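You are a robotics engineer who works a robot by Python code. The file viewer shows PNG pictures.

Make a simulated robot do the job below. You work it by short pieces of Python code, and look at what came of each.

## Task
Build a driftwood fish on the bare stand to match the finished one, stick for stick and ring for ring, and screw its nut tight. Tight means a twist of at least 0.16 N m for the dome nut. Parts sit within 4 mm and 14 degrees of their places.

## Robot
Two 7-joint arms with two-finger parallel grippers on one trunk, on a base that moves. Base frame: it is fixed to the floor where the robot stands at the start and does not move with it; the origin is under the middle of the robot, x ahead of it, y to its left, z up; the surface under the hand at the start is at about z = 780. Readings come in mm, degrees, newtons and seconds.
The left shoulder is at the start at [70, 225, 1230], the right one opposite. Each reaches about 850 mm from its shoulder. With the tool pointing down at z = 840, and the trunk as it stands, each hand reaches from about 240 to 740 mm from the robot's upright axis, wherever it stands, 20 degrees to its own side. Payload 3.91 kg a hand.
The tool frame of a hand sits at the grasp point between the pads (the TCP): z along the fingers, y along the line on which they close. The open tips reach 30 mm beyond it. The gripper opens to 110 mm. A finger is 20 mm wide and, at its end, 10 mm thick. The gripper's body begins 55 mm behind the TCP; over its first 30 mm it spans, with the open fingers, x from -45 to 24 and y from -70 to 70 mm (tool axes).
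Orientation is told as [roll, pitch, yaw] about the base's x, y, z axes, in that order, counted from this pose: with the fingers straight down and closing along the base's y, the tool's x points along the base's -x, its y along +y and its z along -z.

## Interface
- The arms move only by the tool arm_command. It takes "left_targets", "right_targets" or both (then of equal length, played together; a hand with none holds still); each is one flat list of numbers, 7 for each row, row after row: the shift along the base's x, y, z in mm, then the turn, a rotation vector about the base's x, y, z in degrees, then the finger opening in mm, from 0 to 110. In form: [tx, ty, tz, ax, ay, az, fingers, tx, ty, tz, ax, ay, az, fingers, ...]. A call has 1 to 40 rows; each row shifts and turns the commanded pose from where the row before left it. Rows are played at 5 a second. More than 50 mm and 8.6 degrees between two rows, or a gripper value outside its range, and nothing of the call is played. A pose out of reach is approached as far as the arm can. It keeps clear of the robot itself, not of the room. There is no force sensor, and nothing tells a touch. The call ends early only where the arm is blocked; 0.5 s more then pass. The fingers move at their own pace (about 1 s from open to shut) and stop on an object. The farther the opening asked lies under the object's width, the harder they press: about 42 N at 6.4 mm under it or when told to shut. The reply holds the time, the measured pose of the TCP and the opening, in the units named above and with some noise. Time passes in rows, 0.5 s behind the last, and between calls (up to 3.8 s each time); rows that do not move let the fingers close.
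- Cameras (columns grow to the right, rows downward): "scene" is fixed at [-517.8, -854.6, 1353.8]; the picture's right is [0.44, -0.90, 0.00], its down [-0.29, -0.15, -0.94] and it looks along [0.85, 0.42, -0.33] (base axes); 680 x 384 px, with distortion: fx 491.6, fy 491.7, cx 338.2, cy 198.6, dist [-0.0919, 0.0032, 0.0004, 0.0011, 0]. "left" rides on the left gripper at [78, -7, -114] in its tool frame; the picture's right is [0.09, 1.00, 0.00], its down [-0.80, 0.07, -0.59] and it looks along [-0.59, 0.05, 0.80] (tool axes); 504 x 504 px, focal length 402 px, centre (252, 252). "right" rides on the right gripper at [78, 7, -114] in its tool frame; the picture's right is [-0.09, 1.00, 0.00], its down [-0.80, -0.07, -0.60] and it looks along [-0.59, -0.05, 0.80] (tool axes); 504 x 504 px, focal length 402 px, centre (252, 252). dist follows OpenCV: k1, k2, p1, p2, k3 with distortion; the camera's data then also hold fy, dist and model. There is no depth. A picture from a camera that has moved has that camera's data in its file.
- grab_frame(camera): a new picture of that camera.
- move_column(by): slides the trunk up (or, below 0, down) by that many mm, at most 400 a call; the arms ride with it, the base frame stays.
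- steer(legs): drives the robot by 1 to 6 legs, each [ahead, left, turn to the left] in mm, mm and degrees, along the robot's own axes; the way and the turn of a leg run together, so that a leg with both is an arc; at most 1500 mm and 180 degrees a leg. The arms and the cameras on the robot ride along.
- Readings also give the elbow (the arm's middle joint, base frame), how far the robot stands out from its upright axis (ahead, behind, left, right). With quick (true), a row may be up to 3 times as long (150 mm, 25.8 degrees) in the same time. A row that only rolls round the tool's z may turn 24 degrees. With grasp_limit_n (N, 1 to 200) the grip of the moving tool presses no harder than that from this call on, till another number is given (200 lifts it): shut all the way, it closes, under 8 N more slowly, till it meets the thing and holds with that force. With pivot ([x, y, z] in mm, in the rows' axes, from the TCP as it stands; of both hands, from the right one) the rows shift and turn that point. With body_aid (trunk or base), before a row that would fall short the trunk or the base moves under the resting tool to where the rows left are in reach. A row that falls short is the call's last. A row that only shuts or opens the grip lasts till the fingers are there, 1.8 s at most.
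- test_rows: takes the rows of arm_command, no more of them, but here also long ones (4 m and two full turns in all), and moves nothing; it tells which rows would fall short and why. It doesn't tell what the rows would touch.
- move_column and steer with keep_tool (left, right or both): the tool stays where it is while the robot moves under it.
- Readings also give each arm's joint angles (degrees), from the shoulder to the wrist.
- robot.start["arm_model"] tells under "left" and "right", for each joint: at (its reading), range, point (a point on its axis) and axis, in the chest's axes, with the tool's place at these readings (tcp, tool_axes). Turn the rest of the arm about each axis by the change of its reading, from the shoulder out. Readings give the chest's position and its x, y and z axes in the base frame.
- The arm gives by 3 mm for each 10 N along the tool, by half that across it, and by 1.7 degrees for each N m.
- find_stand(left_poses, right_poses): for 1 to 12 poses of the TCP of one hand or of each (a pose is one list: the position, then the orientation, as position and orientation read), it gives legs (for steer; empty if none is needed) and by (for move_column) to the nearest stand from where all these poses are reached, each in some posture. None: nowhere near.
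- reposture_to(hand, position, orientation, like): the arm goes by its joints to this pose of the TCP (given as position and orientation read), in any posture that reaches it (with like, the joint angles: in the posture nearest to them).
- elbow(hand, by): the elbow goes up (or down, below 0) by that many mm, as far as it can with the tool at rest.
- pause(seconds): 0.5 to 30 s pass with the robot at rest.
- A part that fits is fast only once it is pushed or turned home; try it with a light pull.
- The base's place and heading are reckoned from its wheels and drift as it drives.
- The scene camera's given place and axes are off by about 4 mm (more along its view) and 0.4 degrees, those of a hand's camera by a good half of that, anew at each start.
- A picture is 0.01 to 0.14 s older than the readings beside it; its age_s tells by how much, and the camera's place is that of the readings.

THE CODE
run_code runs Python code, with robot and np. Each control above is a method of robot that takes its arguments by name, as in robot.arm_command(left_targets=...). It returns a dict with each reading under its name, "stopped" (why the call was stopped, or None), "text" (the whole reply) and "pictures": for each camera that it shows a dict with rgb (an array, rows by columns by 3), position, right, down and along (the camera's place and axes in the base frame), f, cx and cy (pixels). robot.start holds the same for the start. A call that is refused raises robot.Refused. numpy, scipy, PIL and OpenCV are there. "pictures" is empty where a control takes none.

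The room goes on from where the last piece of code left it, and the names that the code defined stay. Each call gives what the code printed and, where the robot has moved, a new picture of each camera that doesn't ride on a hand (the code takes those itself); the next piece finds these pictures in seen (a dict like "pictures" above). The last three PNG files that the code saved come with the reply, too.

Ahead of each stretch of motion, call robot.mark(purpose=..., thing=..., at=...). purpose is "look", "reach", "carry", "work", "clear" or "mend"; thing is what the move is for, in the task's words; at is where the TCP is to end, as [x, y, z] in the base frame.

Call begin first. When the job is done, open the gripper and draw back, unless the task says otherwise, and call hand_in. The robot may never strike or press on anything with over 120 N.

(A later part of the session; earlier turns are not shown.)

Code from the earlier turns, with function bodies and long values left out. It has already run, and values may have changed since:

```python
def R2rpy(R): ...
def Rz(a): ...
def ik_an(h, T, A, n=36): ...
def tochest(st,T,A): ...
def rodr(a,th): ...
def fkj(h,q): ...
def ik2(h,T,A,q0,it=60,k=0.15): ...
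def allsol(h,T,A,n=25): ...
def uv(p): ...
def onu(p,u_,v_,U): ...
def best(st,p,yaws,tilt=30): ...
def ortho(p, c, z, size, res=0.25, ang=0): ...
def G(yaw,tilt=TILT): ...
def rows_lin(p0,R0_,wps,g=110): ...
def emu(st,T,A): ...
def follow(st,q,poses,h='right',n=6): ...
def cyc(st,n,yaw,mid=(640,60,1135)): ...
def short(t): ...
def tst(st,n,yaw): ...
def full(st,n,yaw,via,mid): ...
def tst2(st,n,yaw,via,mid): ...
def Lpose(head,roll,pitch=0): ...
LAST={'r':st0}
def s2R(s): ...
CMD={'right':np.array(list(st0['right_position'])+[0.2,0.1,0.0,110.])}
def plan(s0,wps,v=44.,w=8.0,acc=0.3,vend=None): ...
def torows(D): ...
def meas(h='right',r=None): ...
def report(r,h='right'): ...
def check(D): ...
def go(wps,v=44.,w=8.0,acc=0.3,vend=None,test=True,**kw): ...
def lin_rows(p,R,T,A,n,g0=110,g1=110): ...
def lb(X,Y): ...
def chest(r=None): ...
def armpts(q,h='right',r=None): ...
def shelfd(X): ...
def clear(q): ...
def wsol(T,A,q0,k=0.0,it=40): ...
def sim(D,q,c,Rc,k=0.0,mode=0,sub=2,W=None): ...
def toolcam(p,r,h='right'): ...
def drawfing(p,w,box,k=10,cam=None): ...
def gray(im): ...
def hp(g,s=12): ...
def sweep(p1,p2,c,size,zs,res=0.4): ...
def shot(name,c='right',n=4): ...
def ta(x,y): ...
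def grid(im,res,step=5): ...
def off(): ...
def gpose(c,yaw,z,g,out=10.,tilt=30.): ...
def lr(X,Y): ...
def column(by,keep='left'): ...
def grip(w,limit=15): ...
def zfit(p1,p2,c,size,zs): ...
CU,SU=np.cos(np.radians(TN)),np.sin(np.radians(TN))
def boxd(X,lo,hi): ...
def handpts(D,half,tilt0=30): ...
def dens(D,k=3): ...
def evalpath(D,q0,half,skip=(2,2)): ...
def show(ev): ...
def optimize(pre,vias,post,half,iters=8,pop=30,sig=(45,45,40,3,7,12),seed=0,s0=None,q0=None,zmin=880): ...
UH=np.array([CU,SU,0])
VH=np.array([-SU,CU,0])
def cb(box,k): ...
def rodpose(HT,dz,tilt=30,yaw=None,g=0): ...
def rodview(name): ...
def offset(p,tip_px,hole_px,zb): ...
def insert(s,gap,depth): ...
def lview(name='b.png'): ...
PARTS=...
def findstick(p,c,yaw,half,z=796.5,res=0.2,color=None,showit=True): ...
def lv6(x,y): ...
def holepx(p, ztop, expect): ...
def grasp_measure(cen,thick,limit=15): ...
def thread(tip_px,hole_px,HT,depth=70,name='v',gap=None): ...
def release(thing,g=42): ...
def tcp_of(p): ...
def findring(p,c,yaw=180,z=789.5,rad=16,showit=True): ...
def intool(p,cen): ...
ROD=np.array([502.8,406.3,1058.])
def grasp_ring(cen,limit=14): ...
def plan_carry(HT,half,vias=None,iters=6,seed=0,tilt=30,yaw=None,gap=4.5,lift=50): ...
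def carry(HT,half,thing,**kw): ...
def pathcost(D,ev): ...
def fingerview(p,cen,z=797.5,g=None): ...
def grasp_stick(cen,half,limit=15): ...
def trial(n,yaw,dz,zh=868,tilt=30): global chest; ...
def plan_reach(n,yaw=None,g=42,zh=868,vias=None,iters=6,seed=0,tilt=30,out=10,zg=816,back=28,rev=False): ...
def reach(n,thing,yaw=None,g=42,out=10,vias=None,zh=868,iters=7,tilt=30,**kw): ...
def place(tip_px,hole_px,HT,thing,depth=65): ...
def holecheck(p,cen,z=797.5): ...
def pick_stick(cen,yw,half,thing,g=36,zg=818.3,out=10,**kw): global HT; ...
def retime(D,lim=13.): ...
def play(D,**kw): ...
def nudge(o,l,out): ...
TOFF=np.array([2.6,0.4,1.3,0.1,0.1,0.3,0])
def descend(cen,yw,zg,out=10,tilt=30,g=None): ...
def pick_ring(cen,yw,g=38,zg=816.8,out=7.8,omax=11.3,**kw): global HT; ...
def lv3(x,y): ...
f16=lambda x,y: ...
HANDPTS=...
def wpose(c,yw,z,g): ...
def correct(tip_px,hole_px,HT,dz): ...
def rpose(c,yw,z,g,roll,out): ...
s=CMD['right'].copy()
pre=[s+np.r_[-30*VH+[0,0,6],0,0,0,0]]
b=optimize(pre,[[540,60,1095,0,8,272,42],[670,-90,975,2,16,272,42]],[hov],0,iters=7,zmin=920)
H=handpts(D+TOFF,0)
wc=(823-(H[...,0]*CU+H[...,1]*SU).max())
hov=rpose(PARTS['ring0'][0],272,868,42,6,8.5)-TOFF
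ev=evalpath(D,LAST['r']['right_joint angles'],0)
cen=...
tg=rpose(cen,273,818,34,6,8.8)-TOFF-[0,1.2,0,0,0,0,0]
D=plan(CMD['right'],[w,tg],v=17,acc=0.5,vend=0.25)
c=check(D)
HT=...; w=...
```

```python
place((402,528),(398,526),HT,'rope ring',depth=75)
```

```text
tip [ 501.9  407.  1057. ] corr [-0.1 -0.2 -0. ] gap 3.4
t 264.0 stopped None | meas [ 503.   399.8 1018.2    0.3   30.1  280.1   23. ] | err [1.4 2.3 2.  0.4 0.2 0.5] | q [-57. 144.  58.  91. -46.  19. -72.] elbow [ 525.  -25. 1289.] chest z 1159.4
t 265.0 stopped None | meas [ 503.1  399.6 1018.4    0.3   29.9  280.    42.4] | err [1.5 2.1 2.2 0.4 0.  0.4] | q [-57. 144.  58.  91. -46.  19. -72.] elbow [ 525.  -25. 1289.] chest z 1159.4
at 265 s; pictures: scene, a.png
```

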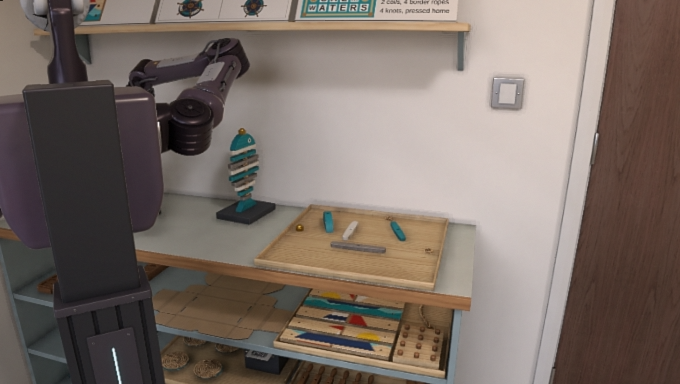

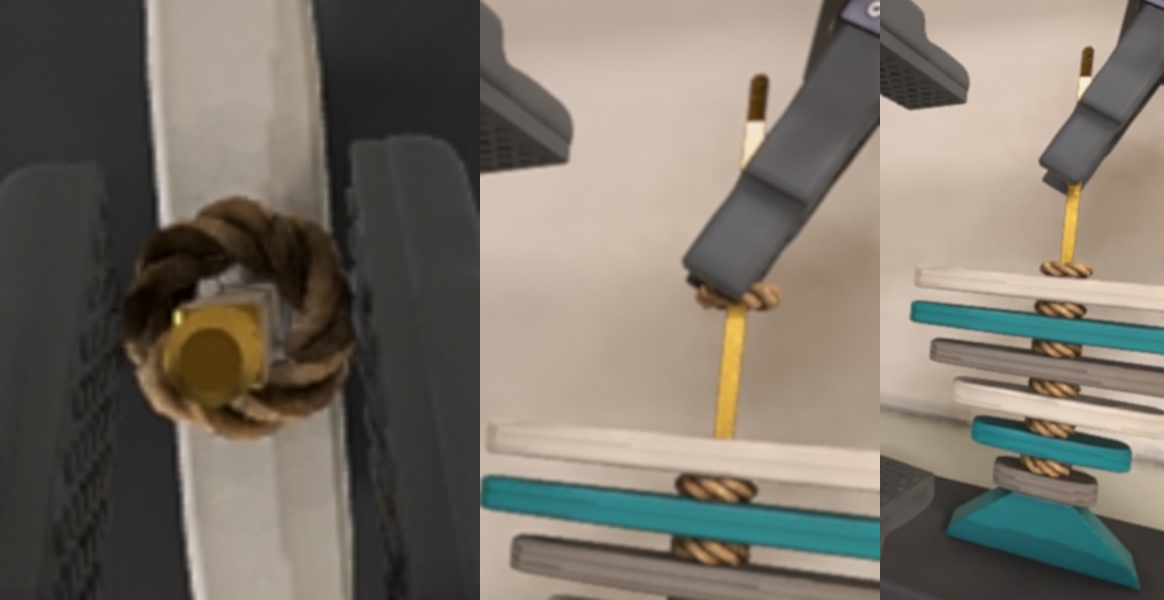

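```python
PARTS['grey_L']=((605,-364),281.5,77)
p=reach('grey_L','long grey stick',vias=[[520,40,1080,0,8,285,42],[610,-200,945,0,18,282,42]],rev=True)
if p: cen,yw=findstick(p,PARTS['grey_L'][0],281.5,77,z=798)
```

```text
grey_L 281.5 30.8 [[540.0, 43.0, 1111.0, -0.0, 6.0, 262.0], [590.0, -216.0, 985.0, -0.0, 9.0, 280.0]] {'n': 23, 'ik': 0.0, 'model': 68.0, 'wall': 196.0, 'shelf': 40.0, 'rod': 36.0, 'dq': 14.0} grasp q [  43.  121. -120.   79.   -2.   60. -150.] ok
and back: ok
t 271.0 stopped None | meas [ 610.3 -371.1  868.1   -0.2   29.8  281.8   42.4] | err [ 3.3  2.7  0.1 -0.2 -0.2  0.3] | q [  46.  129. -108.   82.  -30.   62. -167.] elbow [ 394. -360. 1274.] chest z 1159.9
hole [ 608.1 -364.5] yaw 280.8 mid-line off -0.1 width 22.4 60
at 271 s; pictures: scene, a.png
```

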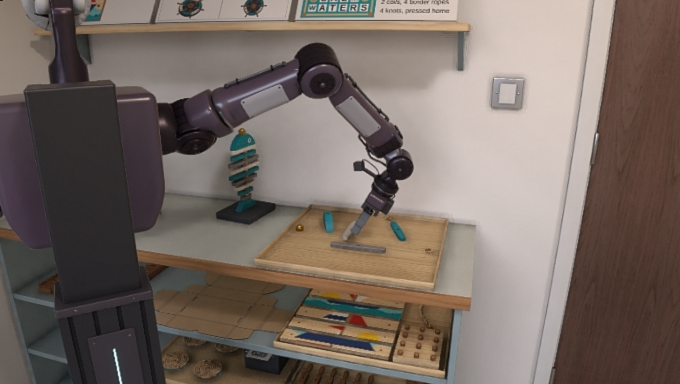

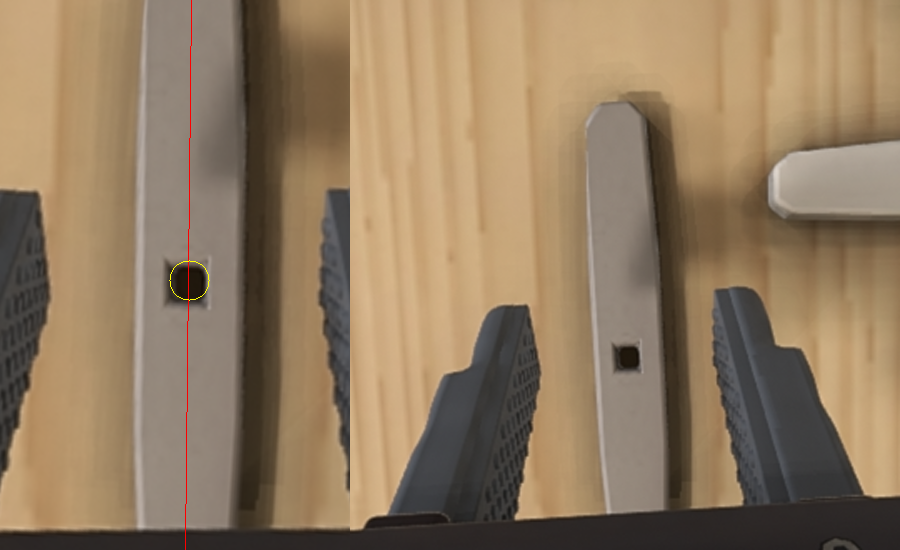

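```python
pick_stick(cen,yw,77,'long grey stick',g=42.4,vias=[[590,-170,950,0,18,282,0],[510,90,1075,0,10,275,0]],iters=8)
```

```text
t 272.5 stopped None | meas [ 609.9 -372.8  818.7   -0.3   30.   280.6   42.4] | err [ 2.6  1.9  1.7 -0.2  0.1  0.1] | q [  46.  123. -118.   80.   -9.   60. -154.] elbow [ 420. -351. 1256.] chest z 1159.8
outboard 8.4 lateral -1.4 z 817.4/818.7
hole [ 607.5 -363.3] -0.78
t 274.5 stopped None | meas [ 609.8 -373.3  818.6   -0.4   30.2  280.5   22.1] | err [ 2.5  1.4  1.6 -0.3  0.3 -0. ] | q [  46.  123. -118.   79.   -9.   60. -154.] elbow [ 418. -353. 1255.] chest z 1159.8
width 22.1 HT [-10.5  -0.   32.3] contrast -0.71
28.9 [[588.0, -198.0, 943.0, -0.0, 13.0, 280.0, 0.0], [524.0, 85.0, 1048.0, 0.0, 15.0, 267.0, 0.0]] {'n': 26, 'ik': 0.0, 'model': 52.0, 'left': 100.0, 'wall': 197.0, 'shelf': 33.0, 'rod': 12.0, 'mar': 0.0, 'mar5': 30.0, 'dq': 15.0, 'low': 775.0, 'qend': [-51.0, 147.0, 60.0, 85.0, -52.0, 28.0, -73.0]} ok
last rows [[-1.2, -16.6, 14.0], [-0.2, -2.3, 12.3], [0.0, 0.0, 4.5], [0.0, 0.0, 0.0]]
t 281.3 stopped None | meas [ 502.2  400.1 1095.2   -0.1   30.1  279.6   22.1] | err [1.3 1.7 1.  0.  0.2 0. ] | q [-51. 146.  60.  86. -53.  27. -73.] elbow [ 514.  -30. 1318.] chest z 1159.7
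picture pose err [3.3 2.7 0.2]
at 281 s; pictures: scene, a.png
```

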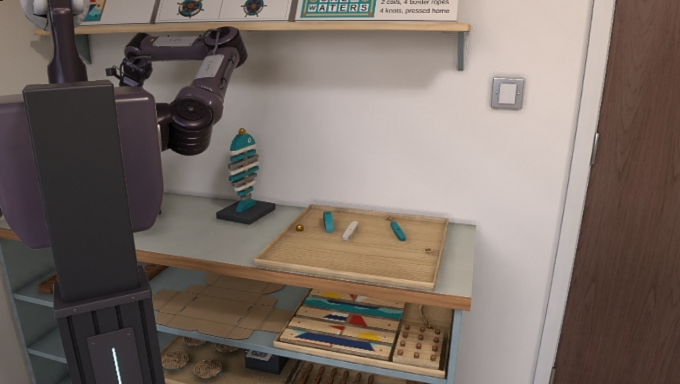

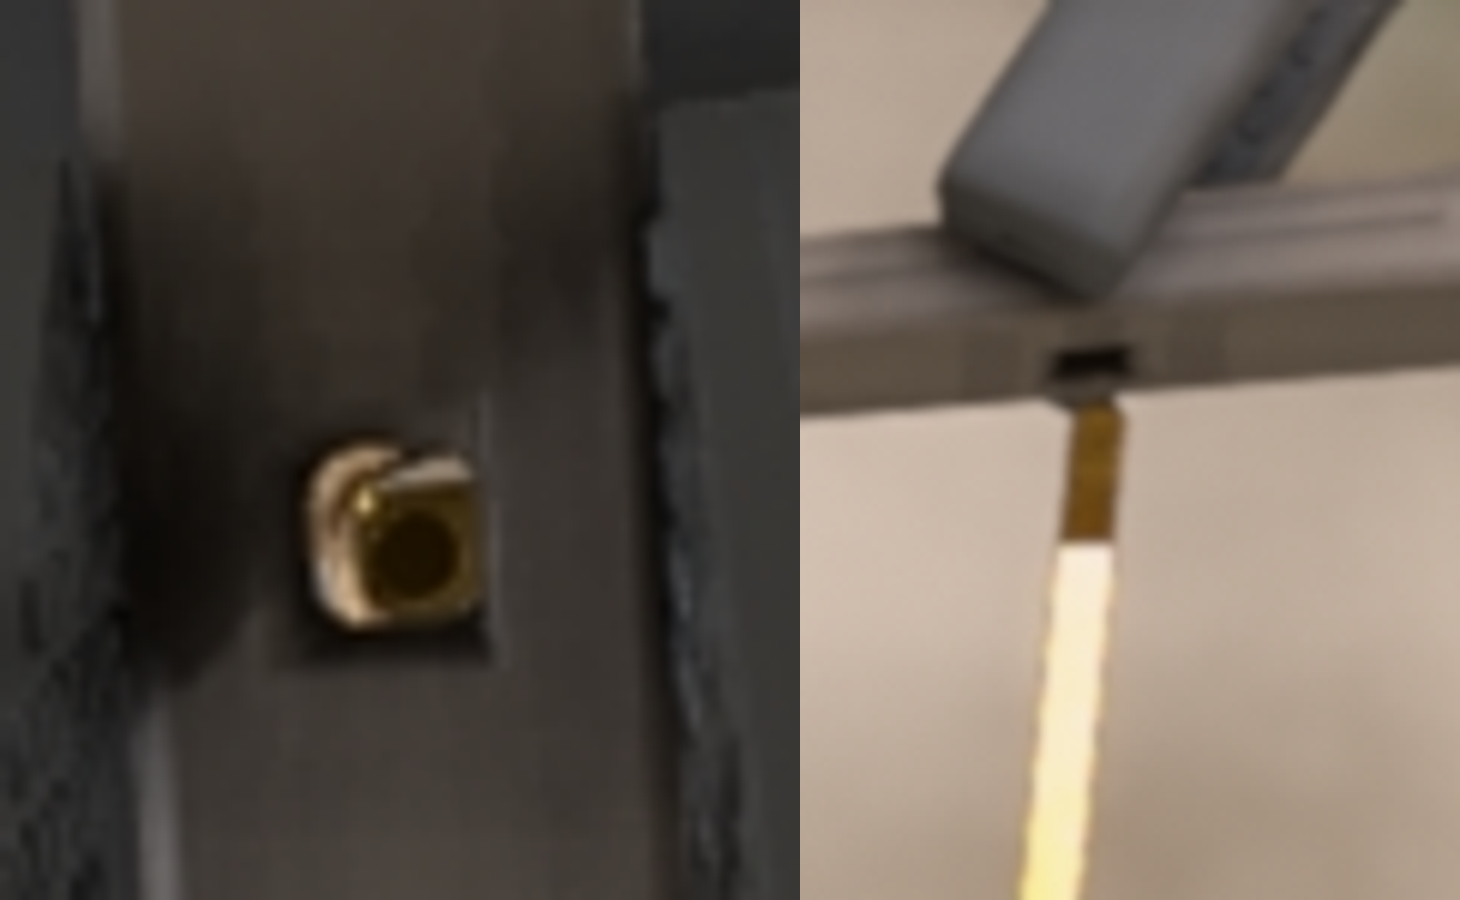

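```python
place((413,555),(399,545),HT,'long grey stick',depth=75)
```

```text
tip [ 503.1  407.2 1057. ] corr [ 0.4 -0.6 -0. ] gap 4.0
t 284.0 stopped None | meas [ 504.9  399.4 1016.4   -0.2   30.1  279.6   22.1] | err [ 3.6  1.5  1.1 -0.1  0.2  0. ] | q [-59. 143.  60.  90. -47.  19. -73.] elbow [ 530.  -24. 1283.] chest z 1160.1
t 284.7 stopped None | meas [ 503.2  399.5 1017.4   -0.3   30.   279.5   41.8] | err [ 1.9  1.6  2.1 -0.2  0.1 -0.1] | q [-59. 144.  60.  90. -47.  19. -73.] elbow [ 531.  -25. 1282.] chest z 1160.0
at 285 s; pictures: scene, a.png
```

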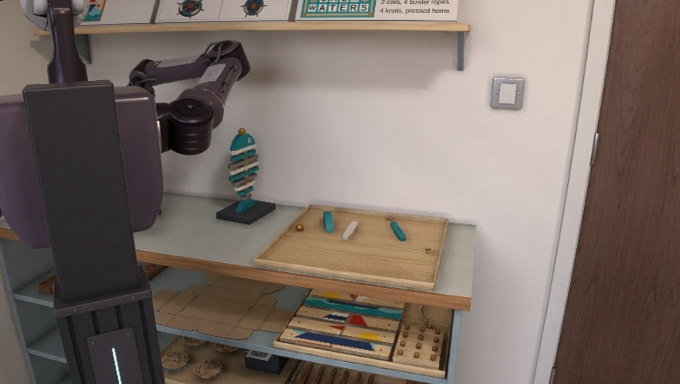

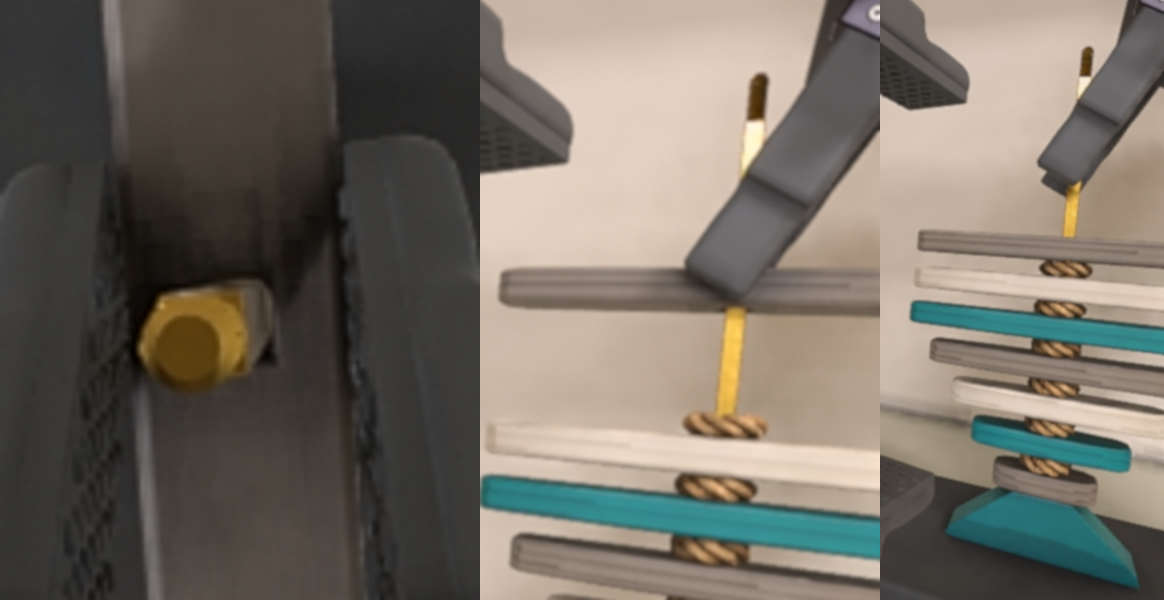

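```python
STACK=963.
_pc2=pathcost
def fishclear(D,half=0):
    Dd=dens(D);H=handpts(Dd,half);H=H if half else H[:,:len(HANDPTS)]
    far=np.hypot(Dd[:,0]-ROD[0],Dd[:,1]-ROD[1])>35;U=uv(ROD)
    X=np.stack([H[...,0]*CU+H[...,1]*SU-U[0],-H[...,0]*SU+H[...,1]*CU-U[1],H[...,2]],-1)[far]
    return boxd(X,[-40,-82,780],[40,82,STACK]).min()
def pathcost(D,ev): return _pc2(D,ev)+max(0,22-fishclear(D,60 if D[0,6]==0 else 0))*0.8
for yaw in (245,190):
    p=reach('ring6','rope ring',yaw,out=7.8,vias=[[535,60,1100,0,10,255,42],[690,-230,935,0,16,(yaw+230)/2,42]],rev=True)
    if p: cen=findring(p,PARTS['ring6'][0],yaw);break
```

```text
ring6 245 38.9 [[541.0, 116.0, 1101.0, -1.0, 7.0, 243.0], [656.0, -237.0, 1002.0, -1.0, 12.0, 221.0]] {'n': 27, 'ik': 3.0, 'model': 51.0, 'wall': 149.0, 'shelf': 40.0, 'rod': 37.0, 'dq': 15.0} grasp q [  96.  113. -147.   23.  -53.   77. -169.] row 29, 30, 31, 32, 33 (row 29: joint 3 at its end ; short by 7.0 mm and 0.0 
ring6 245 38.7 [[559.0, 25.0, 1090.0, 5.0, 6.0, 245.0], [622.0, -247.0, 1005.0, -2.0, 14.0, 248.0]] {'n': 27, 'ik': 3.0, 'model': 49.0, 'wall': 197.0, 'shelf': 58.0, 'rod': 35.0, 'dq': 14.0} grasp q [  96.  113. -147.   23.  -53.   77. -169.] row 29, 31, 32, 33 (row 29: joint 3 at its end ; short by 7.0 mm and 0.0 
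ring6 245 39.1 [[533.0, 89.0, 1127.0, 6.0, 8.0, 251.0], [640.0, -217.0, 1008.0, -5.0, 13.0, 234.0]] {'n': 27, 'ik': 3.0, 'model': 71.0, 'wall': 168.0, 'shelf': 45.0, 'rod': 37.0, 'dq': 14.0} grasp q [  96.  113. -147.   23.  -53.   77. -169.] row 29, 30, 31, 32, 33 (row 29: joint 3 at its end ; short by 7.0 mm and 0.0 
no path
ring6 190 35.6 [[543.0, 136.0, 1137.0, 2.0, 13.0, 246.0], [657.0, -304.0, 997.0, -3.0, 10.0, 185.0]] {'n': 27, 'ik': 0.0, 'model': 58.0, 'wall': 150.0, 'shelf': 34.0, 'rod': 37.0, 'dq': 14.0} grasp q [  79.  136. -125.   66.  -20.   30.  -95.] ok
and back: ok
t 291.3 stopped None | meas [ 668.6 -542.8  868.6    0.2   30.4  190.4   41.8] | err [1.8 3.1 0.6 0.2 0.4 0.4] | q [  76.  142. -113.   70.  -31.   30. -100.] elbow [ 308. -405. 1209.] chest z 1160.5
ring [ 676.1 -543.7] 0.063
at 291 s; pictures: scene, a.png
```

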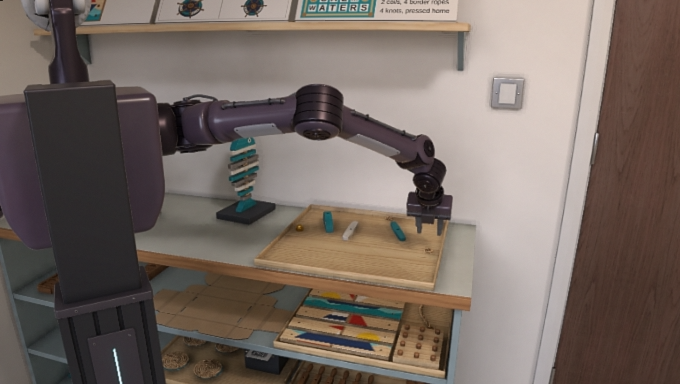

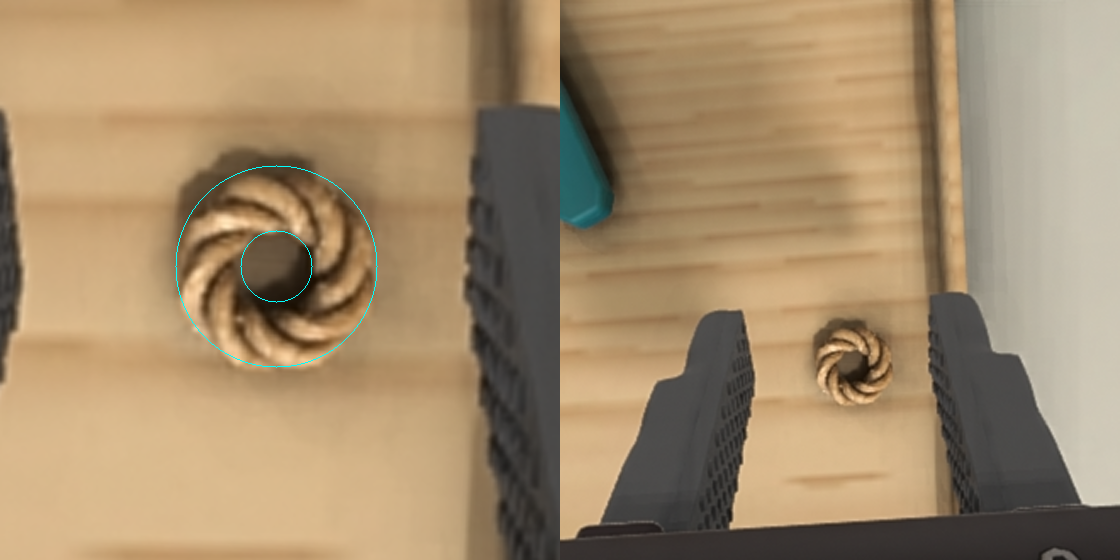

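```python
cen=cen+np.array([-0.3,-0.2])
tg=gpose(cen+0.6*VH[:2],190.5,834,31,7.8)-TOFF
D=plan(CMD['right'],[tg],v=12,acc=0.5,vend=0.3);D[1:,6]=31;play(D)
p=shot('g0');c1=findring(p,cen,190.5,rad=6);o,l=intool(p,c1)
if meas()[6]<32.5 and abs(l)<4:
    s=CMD['right'].copy();s[:3]+=Rz(s[5])@np.array([-(o-7.8)*0.7,(l-0.6)*0.7,0]);s[2]=816.6-TOFF[2]
    w=s.copy();w[2]+=12
    go([w,s],v=10,acc=0.5,vend=0.3);p=shot('g');c2=findring(p,cen,190.5,rad=6);o,l=intool(p,c2)
    if 4.8<o<11.3 and abs(l)<3 and 814<meas()[2]<818.6:
        HT,w=grasp_ring(c2)
        if 21.5<w<26.5: carry(HT,13,'rope ring',lift=45,vias=[[660,-250,930,0,14,200,0],[510,110,1060,0,12,245,0]],iters=8)
```

```text
t 293.0 stopped None | meas [ 666.6 -543.1  833.5    0.3   30.1  190.4   30.4] | err [1.2 2.  0.8 0.4 0.2 0.2] | q [  80.  140. -118.   68.  -28.   29. -101.] elbow [ 316. -407. 1188.] chest z 1160.5
ring [ 675.3 -542.9] 0.06
outboard 7.9 lateral 1.3 z 833.0/833.5
t 294.2 stopped None | meas [ 667.8 -543.   817.1    0.2   30.1  190.3   30.4] | err [2.2 2.6 1.8 0.3 0.2 0.1] | q [  83.  139. -121.   66.  -27.   28. -102.] elbow [ 320. -408. 1178.] chest z 1160.5
ring [ 674.4 -543.7] 0.066
outboard 7.0 lateral 1.5 z 817.3/817.1
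t 295.1 stopped None | meas [ 667.9 -543.   817.1    0.    30.1  190.4   24.8] | err [2.3 2.6 1.8 0.1 0.2 0.2] | q [  83.  138. -121.   66.  -27.   29. -102.] elbow [ 320. -406. 1177.] chest z 1160.5
ring [ 674.  -541.8] 0.059
width 24.8 HT [-10.   -0.4  31.1]
33.2 [[642.0, -323.0, 941.0, -0.0, 10.0, 222.0, 0.0], [517.0, 138.0, 1073.0, 1.0, 16.0, 254.0, 0.0]] {'n': 30, 'ik': 0.0, 'model': 50.0, 'left': 99.0, 'wall': 178.0, 'shelf': 33.0, 'rod': 28.0, 'mar': 0.0, 'mar5': 22.0, 'dq': 13.0, 'low': 773.0, 'qend': [-52.0, 147.0, 60.0, 85.0, -52.0, 28.0, -73.0]} ok
last rows [[-1.2, -16.9, 14.0], [-0.2, -2.5, 12.3], [0.0, 0.0, 4.7], [0.0, 0.0, 0.0]]
t 302.2 stopped None | meas [ 503.8  399.8 1094.5   -0.3   30.   279.8   24.8] | err [ 2.5  1.1  1.6 -0.2  0.1  0.2] | q [-52. 146.  62.  86. -54.  27. -74.] elbow [ 514.  -32. 1314.] chest z 1160.1
picture pose err [3.1 3.  1.6]
at 302 s; pictures: scene, a.png
```

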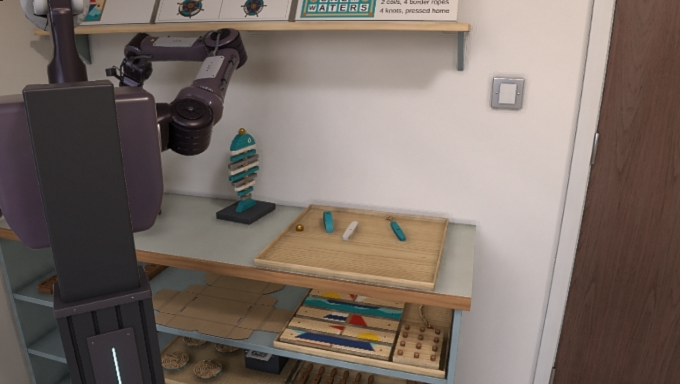

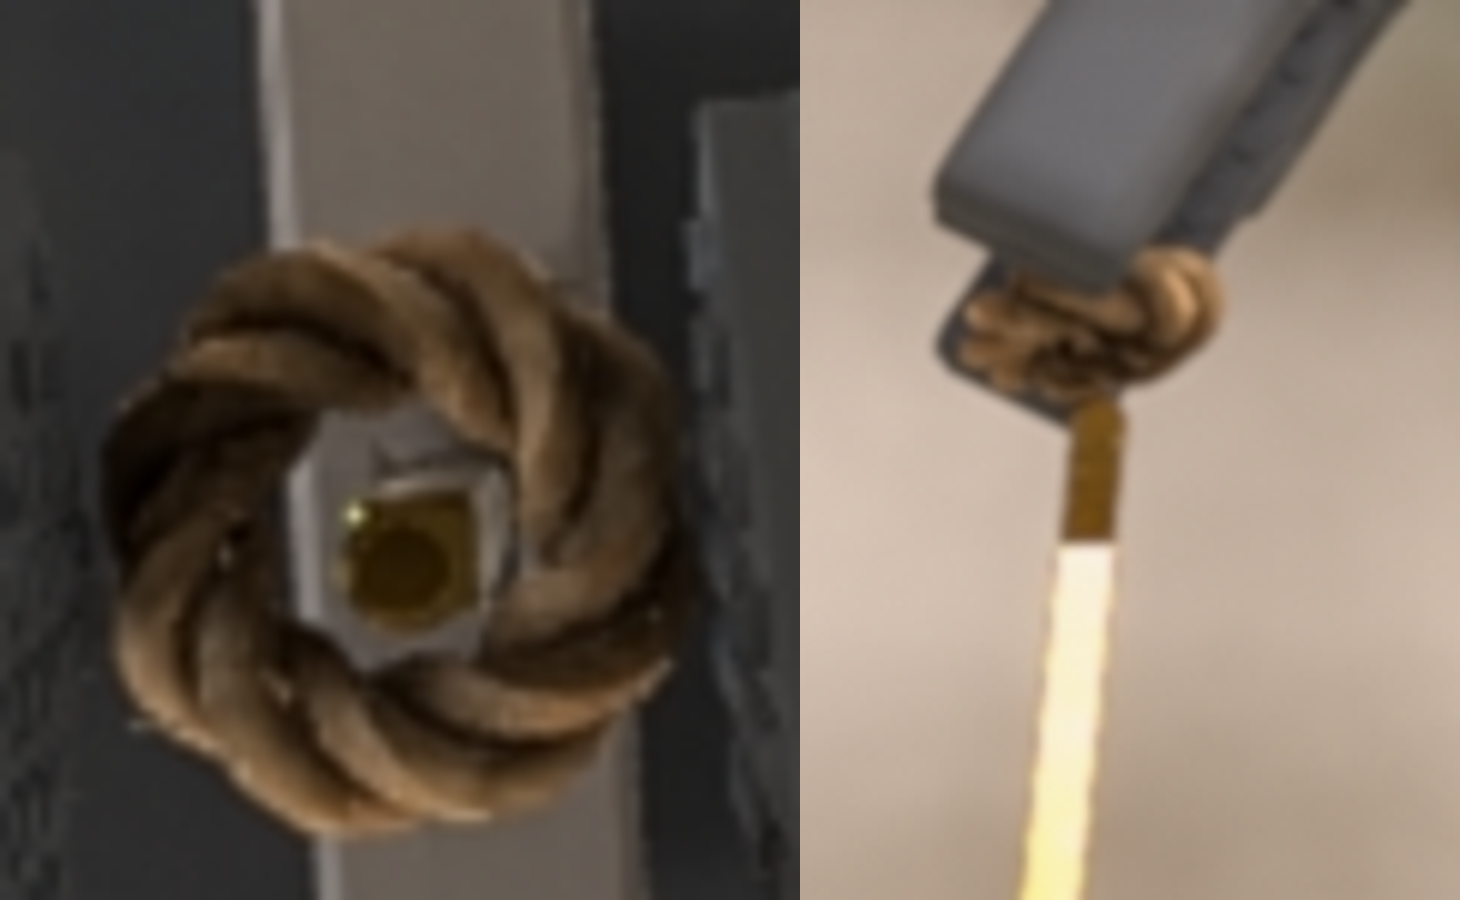

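```python
place((400,567),(398,540),HT,'rope ring',depth=82)
```

```text
tip [ 502.8  407.1 1057. ] corr [-0.1 -1.4 -0. ] gap 4.6
t 305.0 stopped None | meas [ 503.1  399.8 1008.8   -0.1   30.1  279.9   23.2] | err [1.9 2.5 2.5 0.  0.2 0.3] | q [-60. 143.  59.  91. -47.  18. -73.] elbow [ 532.  -23. 1281.] chest z 1159.7
t 306.0 stopped None | meas [ 503.1  399.7 1009.1   -0.1   30.   279.6   42.3] | err [1.9 2.4 2.8 0.  0.1 0. ] | q [-60. 143.  59.  91. -47.  18. -74.] elbow [ 532.  -23. 1281.] chest z 1159.7
at 306 s; pictures: scene, a.png
```

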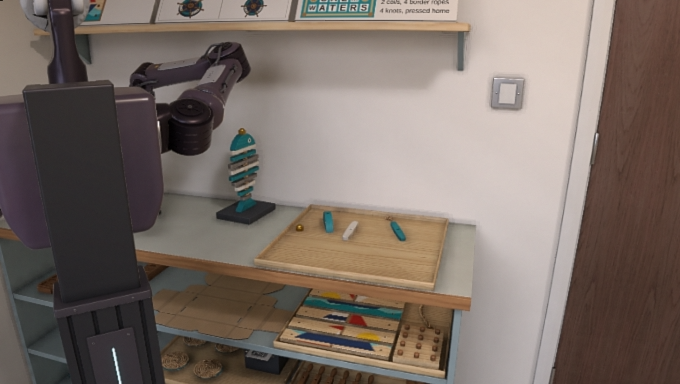

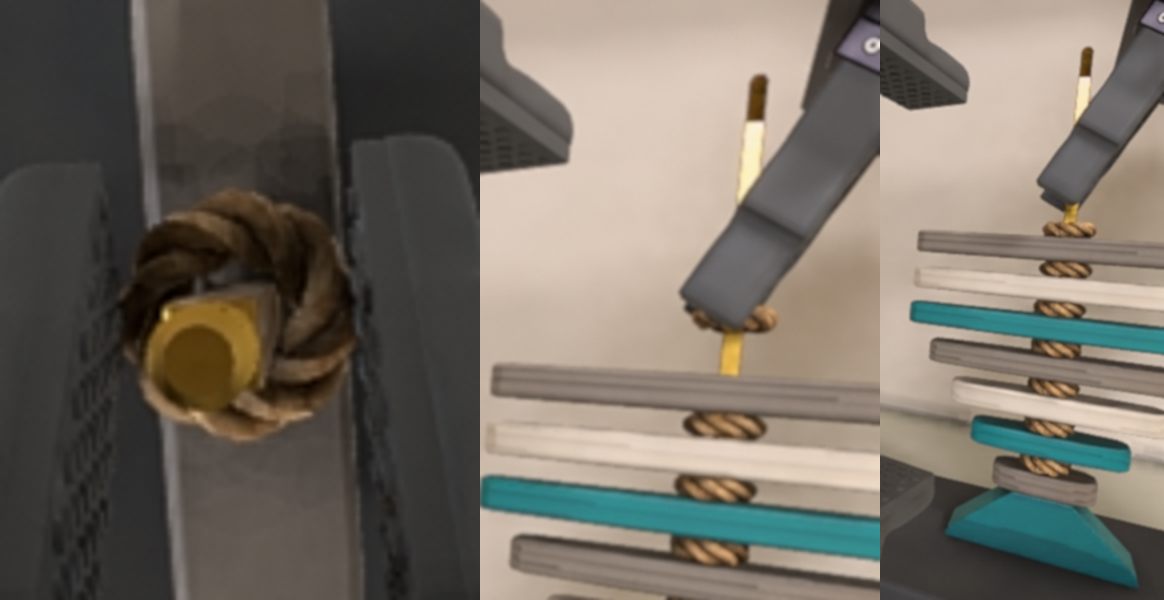

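```python
STACK=970.
def plan_reach(n,yaw=None,g=42,zh=868,vias=None,iters=6,seed=0,tilt=30,out=10,zg=816,back=30,rev=False,rise=16):
    c,y,h=PARTS[n];yaw=yaw or y;s=CMD['right'].copy()
    pre=[s+np.r_[-back*VH+[0,0,rise],0,0,0,0]];pre[0][6]=g
    hov=gpose(c,yaw,zh,g,out,tilt)-TOFF
    b=optimize(pre,vias,[hov],0,iters=iters,seed=seed,zmin=max(zh+15,885))
    D=b[2];Dt=np.vstack([D,plan(D[-1],[D[-1]-[0,0,zh-zg,0,0,0,0]],v=14)[1:]])
    Q,E=sim(Dt,LAST['r']['right_joint angles'],*chest(),0.1,1);fc=fishclear(D)
    c_=check(Dt);print(n,yaw,round(b[0],1),b[1][:,:6].round().tolist(),{k:v for k,v in show(b[3]).items() if k in('n','ik','model','wall','shelf','rod','dq')},'fish',round(fc),'grasp q',Q[-1].round(),c_)
    if rev and c_=='ok':
        c_=check(np.vstack([Dt,Dt[::-1][1:]]));print('and back:',c_)
    return D,c_=='ok' and fc>8
PARTS['teal_M']=((763,-423),211,63)
p=reach('teal_M','mid-length teal stick',vias=[[535,90,1100,0,12,250,42],[670,-210,985,0,14,215,42]],rev=True)
if p: cen,yw=findstick(p,PARTS['teal_M'][0],211,63,z=797)
```

```text
teal_M 211 33.9 [[519.0, 29.0, 1117.0, 4.0, 8.0, 233.0], [640.0, -224.0, 982.0, 4.0, 11.0, 213.0]] {'n': 26, 'ik': 0.0, 'model': 87.0, 'wall': 125.0, 'shelf': 60.0, 'rod': 42.0, 'dq': 14.0} fish 24 grasp q [  72.  122. -121.   66.  -15.   35.  -97.] ok
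and back: ok
t 312.1 stopped None | meas [ 754.5 -428.1  868.8   -0.2   29.9  210.8   42.3] | err [ 2.7  0.5  2.1 -0.1  0.   0.1] | q [  70.  128. -108.   70.  -30.   35. -104.] elbow [ 379. -383. 1210.] chest z 1159.7
hole [ 766.1 -423.6] yaw 213.2 mid-line off -0.7 width 21.8 60
at 312 s; pictures: scene, a.png
```

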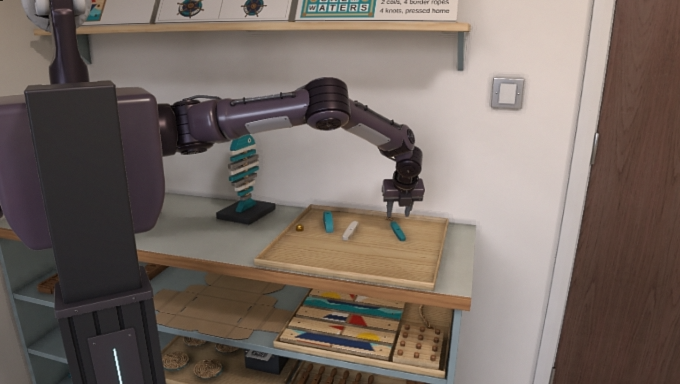

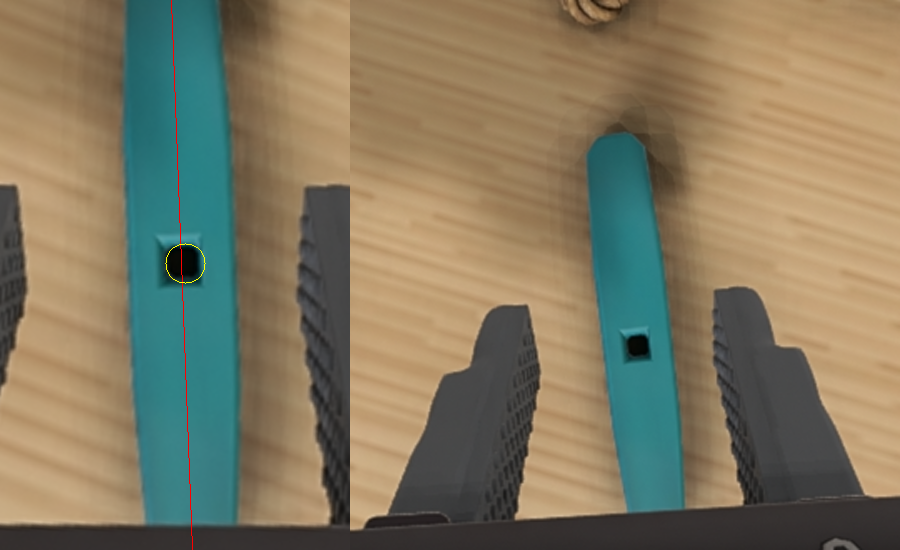

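```python
pick_stick(cen,yw,63,'mid-length teal stick',g=42.3,zg=818,vias=[[660,-230,960,0,14,215,0],[510,110,1075,0,14,250,0]],iters=8)
```

```text
t 313.7 stopped None | meas [ 756.1 -428.7  818.8   -0.1   30.2  213.    42.3] | err [1.  0.8 2.1 0.  0.3 0.1] | q [  77.  123. -119.   64.  -24.   36. -106.] elbow [ 398. -382. 1184.] chest z 1159.7
outboard 9.8 lateral 1.3 z 817.3/818.8
hole [ 765.  -423.7] -1.67
t 315.9 stopped None | meas [ 757.1 -428.   817.4   -0.1   30.1  212.9   21.8] | err [2.  1.5 0.7 0.  0.2 0. ] | q [  77.  123. -119.   65.  -24.   35. -106.] elbow [ 398. -382. 1184.] chest z 1159.7
width 21.8 HT [-8.3 -0.  33. ] contrast -1.41
30.8 [[682.0, -285.0, 931.0, -1.0, 11.0, 232.0, 0.0], [512.0, 156.0, 1082.0, 0.0, 19.0, 256.0, 0.0]] {'n': 28, 'ik': 0.0, 'model': 45.0, 'left': 100.0, 'wall': 88.0, 'shelf': 34.0, 'rod': 11.0, 'mar': 0.0, 'mar5': 22.0, 'dq': 13.0, 'low': 775.0, 'qend': [-51.0, 147.0, 60.0, 85.0, -52.0, 28.0, -73.0]} ok
last rows [[-1.2, -17.0, 14.0], [-0.2, -2.5, 12.3], [0.0, 0.0, 4.7], [0.0, 0.0, 0.0]]
t 322.6 stopped None | meas [ 501.   396.9 1094.4    0.    30.2  279.9   21.8] | err [-0.3  0.7  0.7  0.1  0.3  0.3] | q [-50. 146.  60.  87. -52.  27. -72.] elbow [ 515.  -35. 1317.] chest z 1159.9
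picture pose err [1.9 2.5 2.3]
at 323 s; pictures: scene, a.png
```

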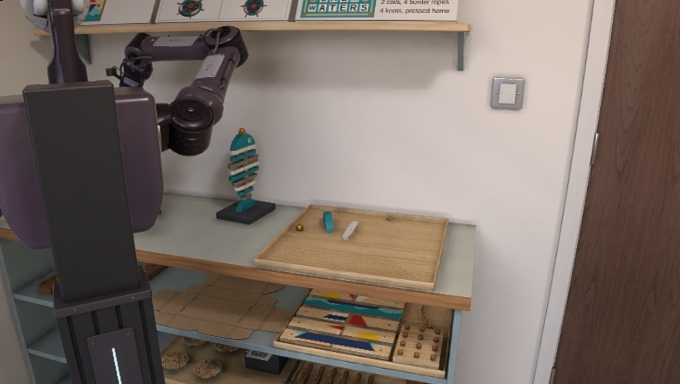

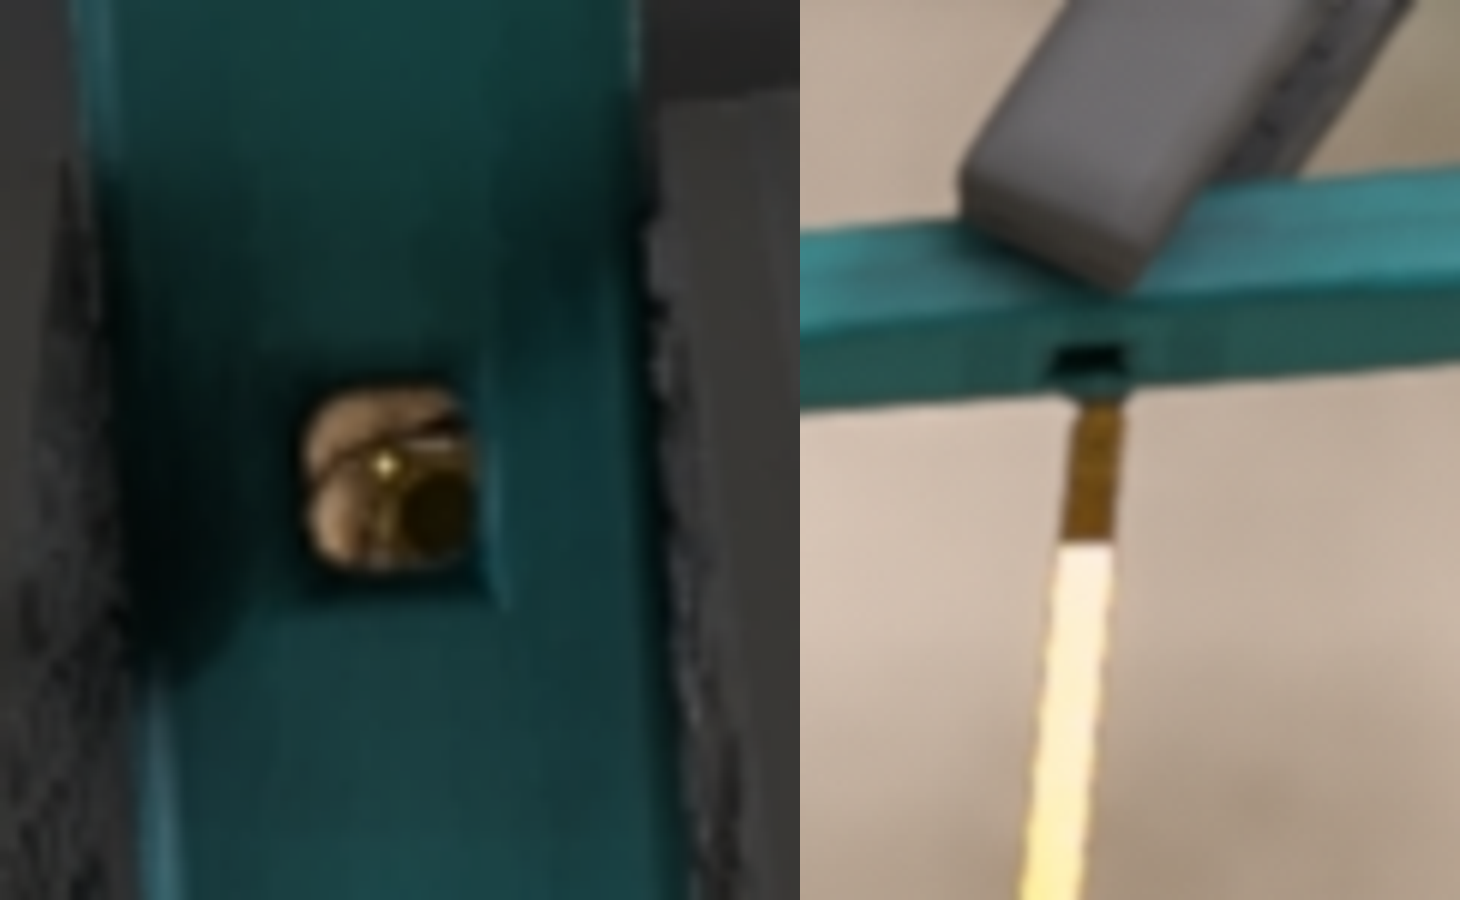

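```python
place((436,511),(410,487),HT,'mid-length teal stick',depth=81)
```

```text
tip [ 502.9  406.7 1057. ] corr [ 1. -1. -0.] gap 3.7
t 325.4 stopped None | meas [ 503.1  396.1 1010.     0.    30.2  279.9   21.8] | err [0.8 0.9 1.  0.1 0.3 0.3] | q [-58. 144.  57.  92. -44.  19. -72.] elbow [ 528.  -28. 1289.] chest z 1160.3
t 326.4 stopped None | meas [ 503.3  395.8 1010.2    0.    30.2  279.9   41.7] | err [1.  0.6 1.2 0.1 0.3 0.3] | q [-58. 144.  57.  92. -44.  19. -72.] elbow [ 528.  -28. 1289.] chest z 1160.3
at 326 s; pictures: scene, a.png
```

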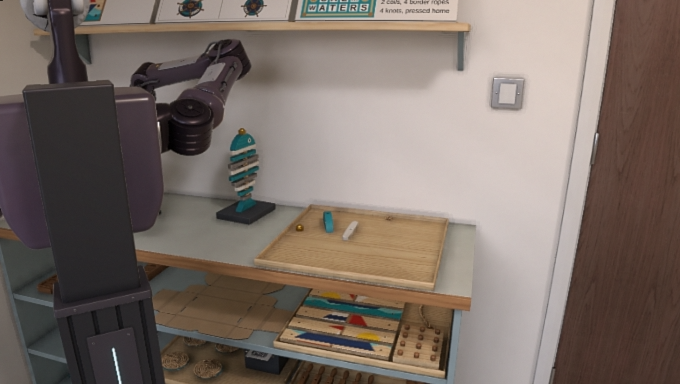

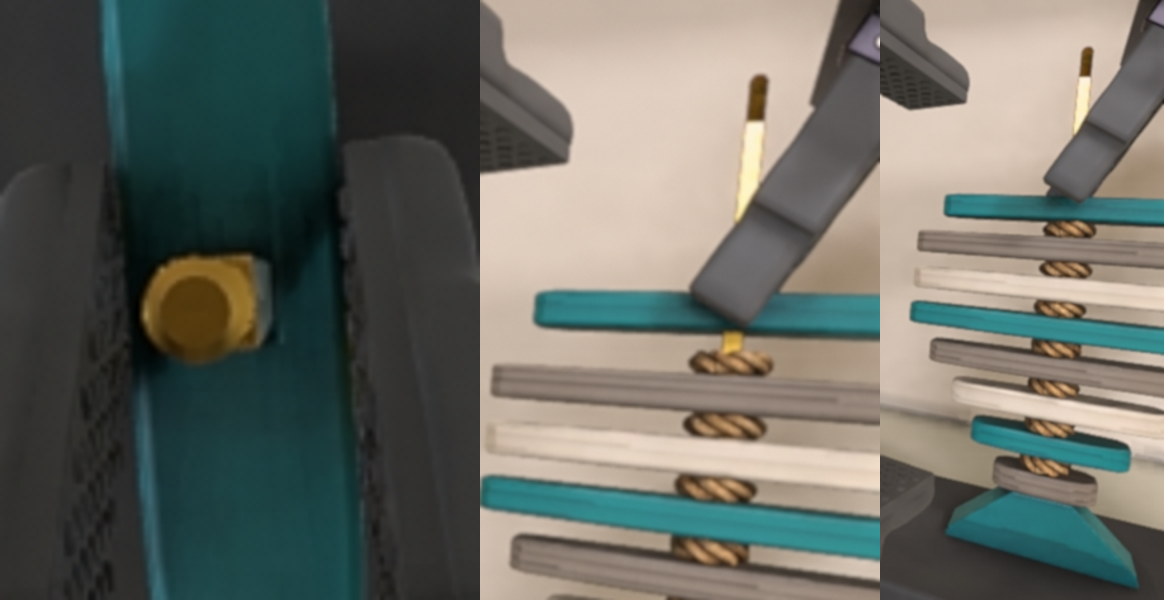

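```python
STACK=982.
PARTS['ring5']=((857,-361),None,13)
p=reach('ring5','rope ring',192,out=10,vias=[[535,70,1110,0,12,240,42],[690,-190,985,0,16,205,42]],rev=True,rise=28)
if p: cen=findring(p,PARTS['ring5'][0],192);print(uv(cen))
```

```text
ring5 192 32.7 [[522.0, 120.0, 1118.0, 1.0, 9.0, 244.0], [699.0, -163.0, 983.0, 2.0, 9.0, 208.0]] {'n': 25, 'ik': 0.0, 'model': 67.0, 'wall': 27.0, 'shelf': 41.0, 'rod': 39.0, 'dq': 14.0} fish 24 grasp q [  45.  107. -104.   63.   -7.   23.  -60.] ok
and back: ok
t 332.3 stopped None | meas [ 846.4 -362.2  868.3    0.    29.9  192.    41.7] | err [1.8 1.3 1.6 0.1 0.  0.3] | q [ 47. 114. -95.  68. -19.  23. -68.] elbow [ 456. -336. 1230.] chest z 1159.4
ring [ 859.  -361.3] 0.065
[ 778.78010386 -511.7808909 ]
at 332 s; pictures: scene, a.png
```

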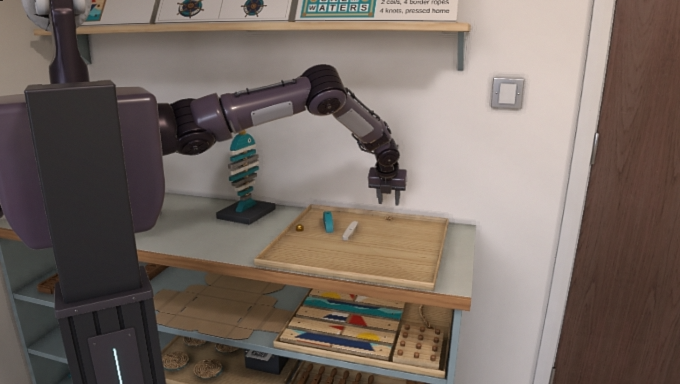

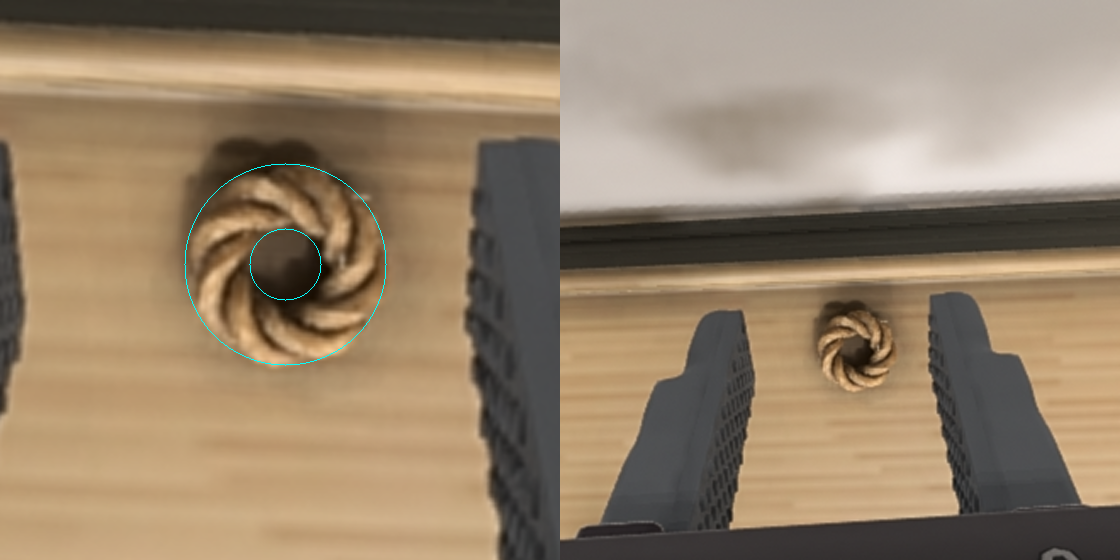

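```python
TOFF=np.array([2.2,1.3,1.5,0.1,0.1,0.3,0])
pick_ring(cen,190.8,g=41.7,zg=816.8,out=8.3,lift=50,vias=[[690,-190,965,0,14,205,0],[510,120,1080,0,14,250,0]],iters=8)
```

```text
t 333.8 stopped None | meas [ 850.9 -361.9  817.2   -0.1   30.1  190.8   41.7] | err [2.2 2.2 1.9 0.  0.2 0.3] | q [  50.  108. -104.   64.  -12.   21.  -63.] elbow [ 469. -329. 1206.] chest z 1159.5
ring [ 859.5 -362.1] 0.061
outboard 7.8 lateral 2.0 z 817.5/817.2
t 335.8 stopped None | meas [ 850.7 -361.7  817.1   -0.1   30.1  190.8   23.7] | err [2.  2.4 1.8 0.  0.2 0.3] | q [  50.  108. -104.   64.  -12.   21.  -63.] elbow [ 476. -325. 1204.] chest z 1159.5
ring [ 857.3 -359.8] 0.049
width 23.7 HT [-10.6  -0.5  30.8]
30.8 [[735.0, -201.0, 948.0, 0.0, 16.0, 213.0, 0.0], [518.0, 110.0, 1047.0, 1.0, 16.0, 247.0, 0.0]] {'n': 28, 'ik': 0.0, 'model': 45.0, 'left': 99.0, 'wall': 24.0, 'shelf': 32.0, 'rod': 27.0, 'mar': 0.0, 'mar5': 24.0, 'dq': 14.0, 'low': 773.0, 'qend': [-52.0, 147.0, 61.0, 85.0, -53.0, 27.0, -74.0]} ok
last rows [[-1.2, -16.8, 14.0], [-0.2, -2.4, 12.3], [0.0, 0.0, 4.6], [0.0, 0.0, 0.0]]
t 342.5 stopped None | meas [ 501.6  401.6 1094.7   -0.3   30.2  279.5   23.6] | err [ 0.4  2.3  1.7 -0.2  0.3 -0.1] | q [-52. 146.  62.  86. -53.  26. -73.] elbow [ 516.  -30. 1310.] chest z 1159.2
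picture pose err [1.3 1.9 1.1]
at 343 s; pictures: scene, a.png
```

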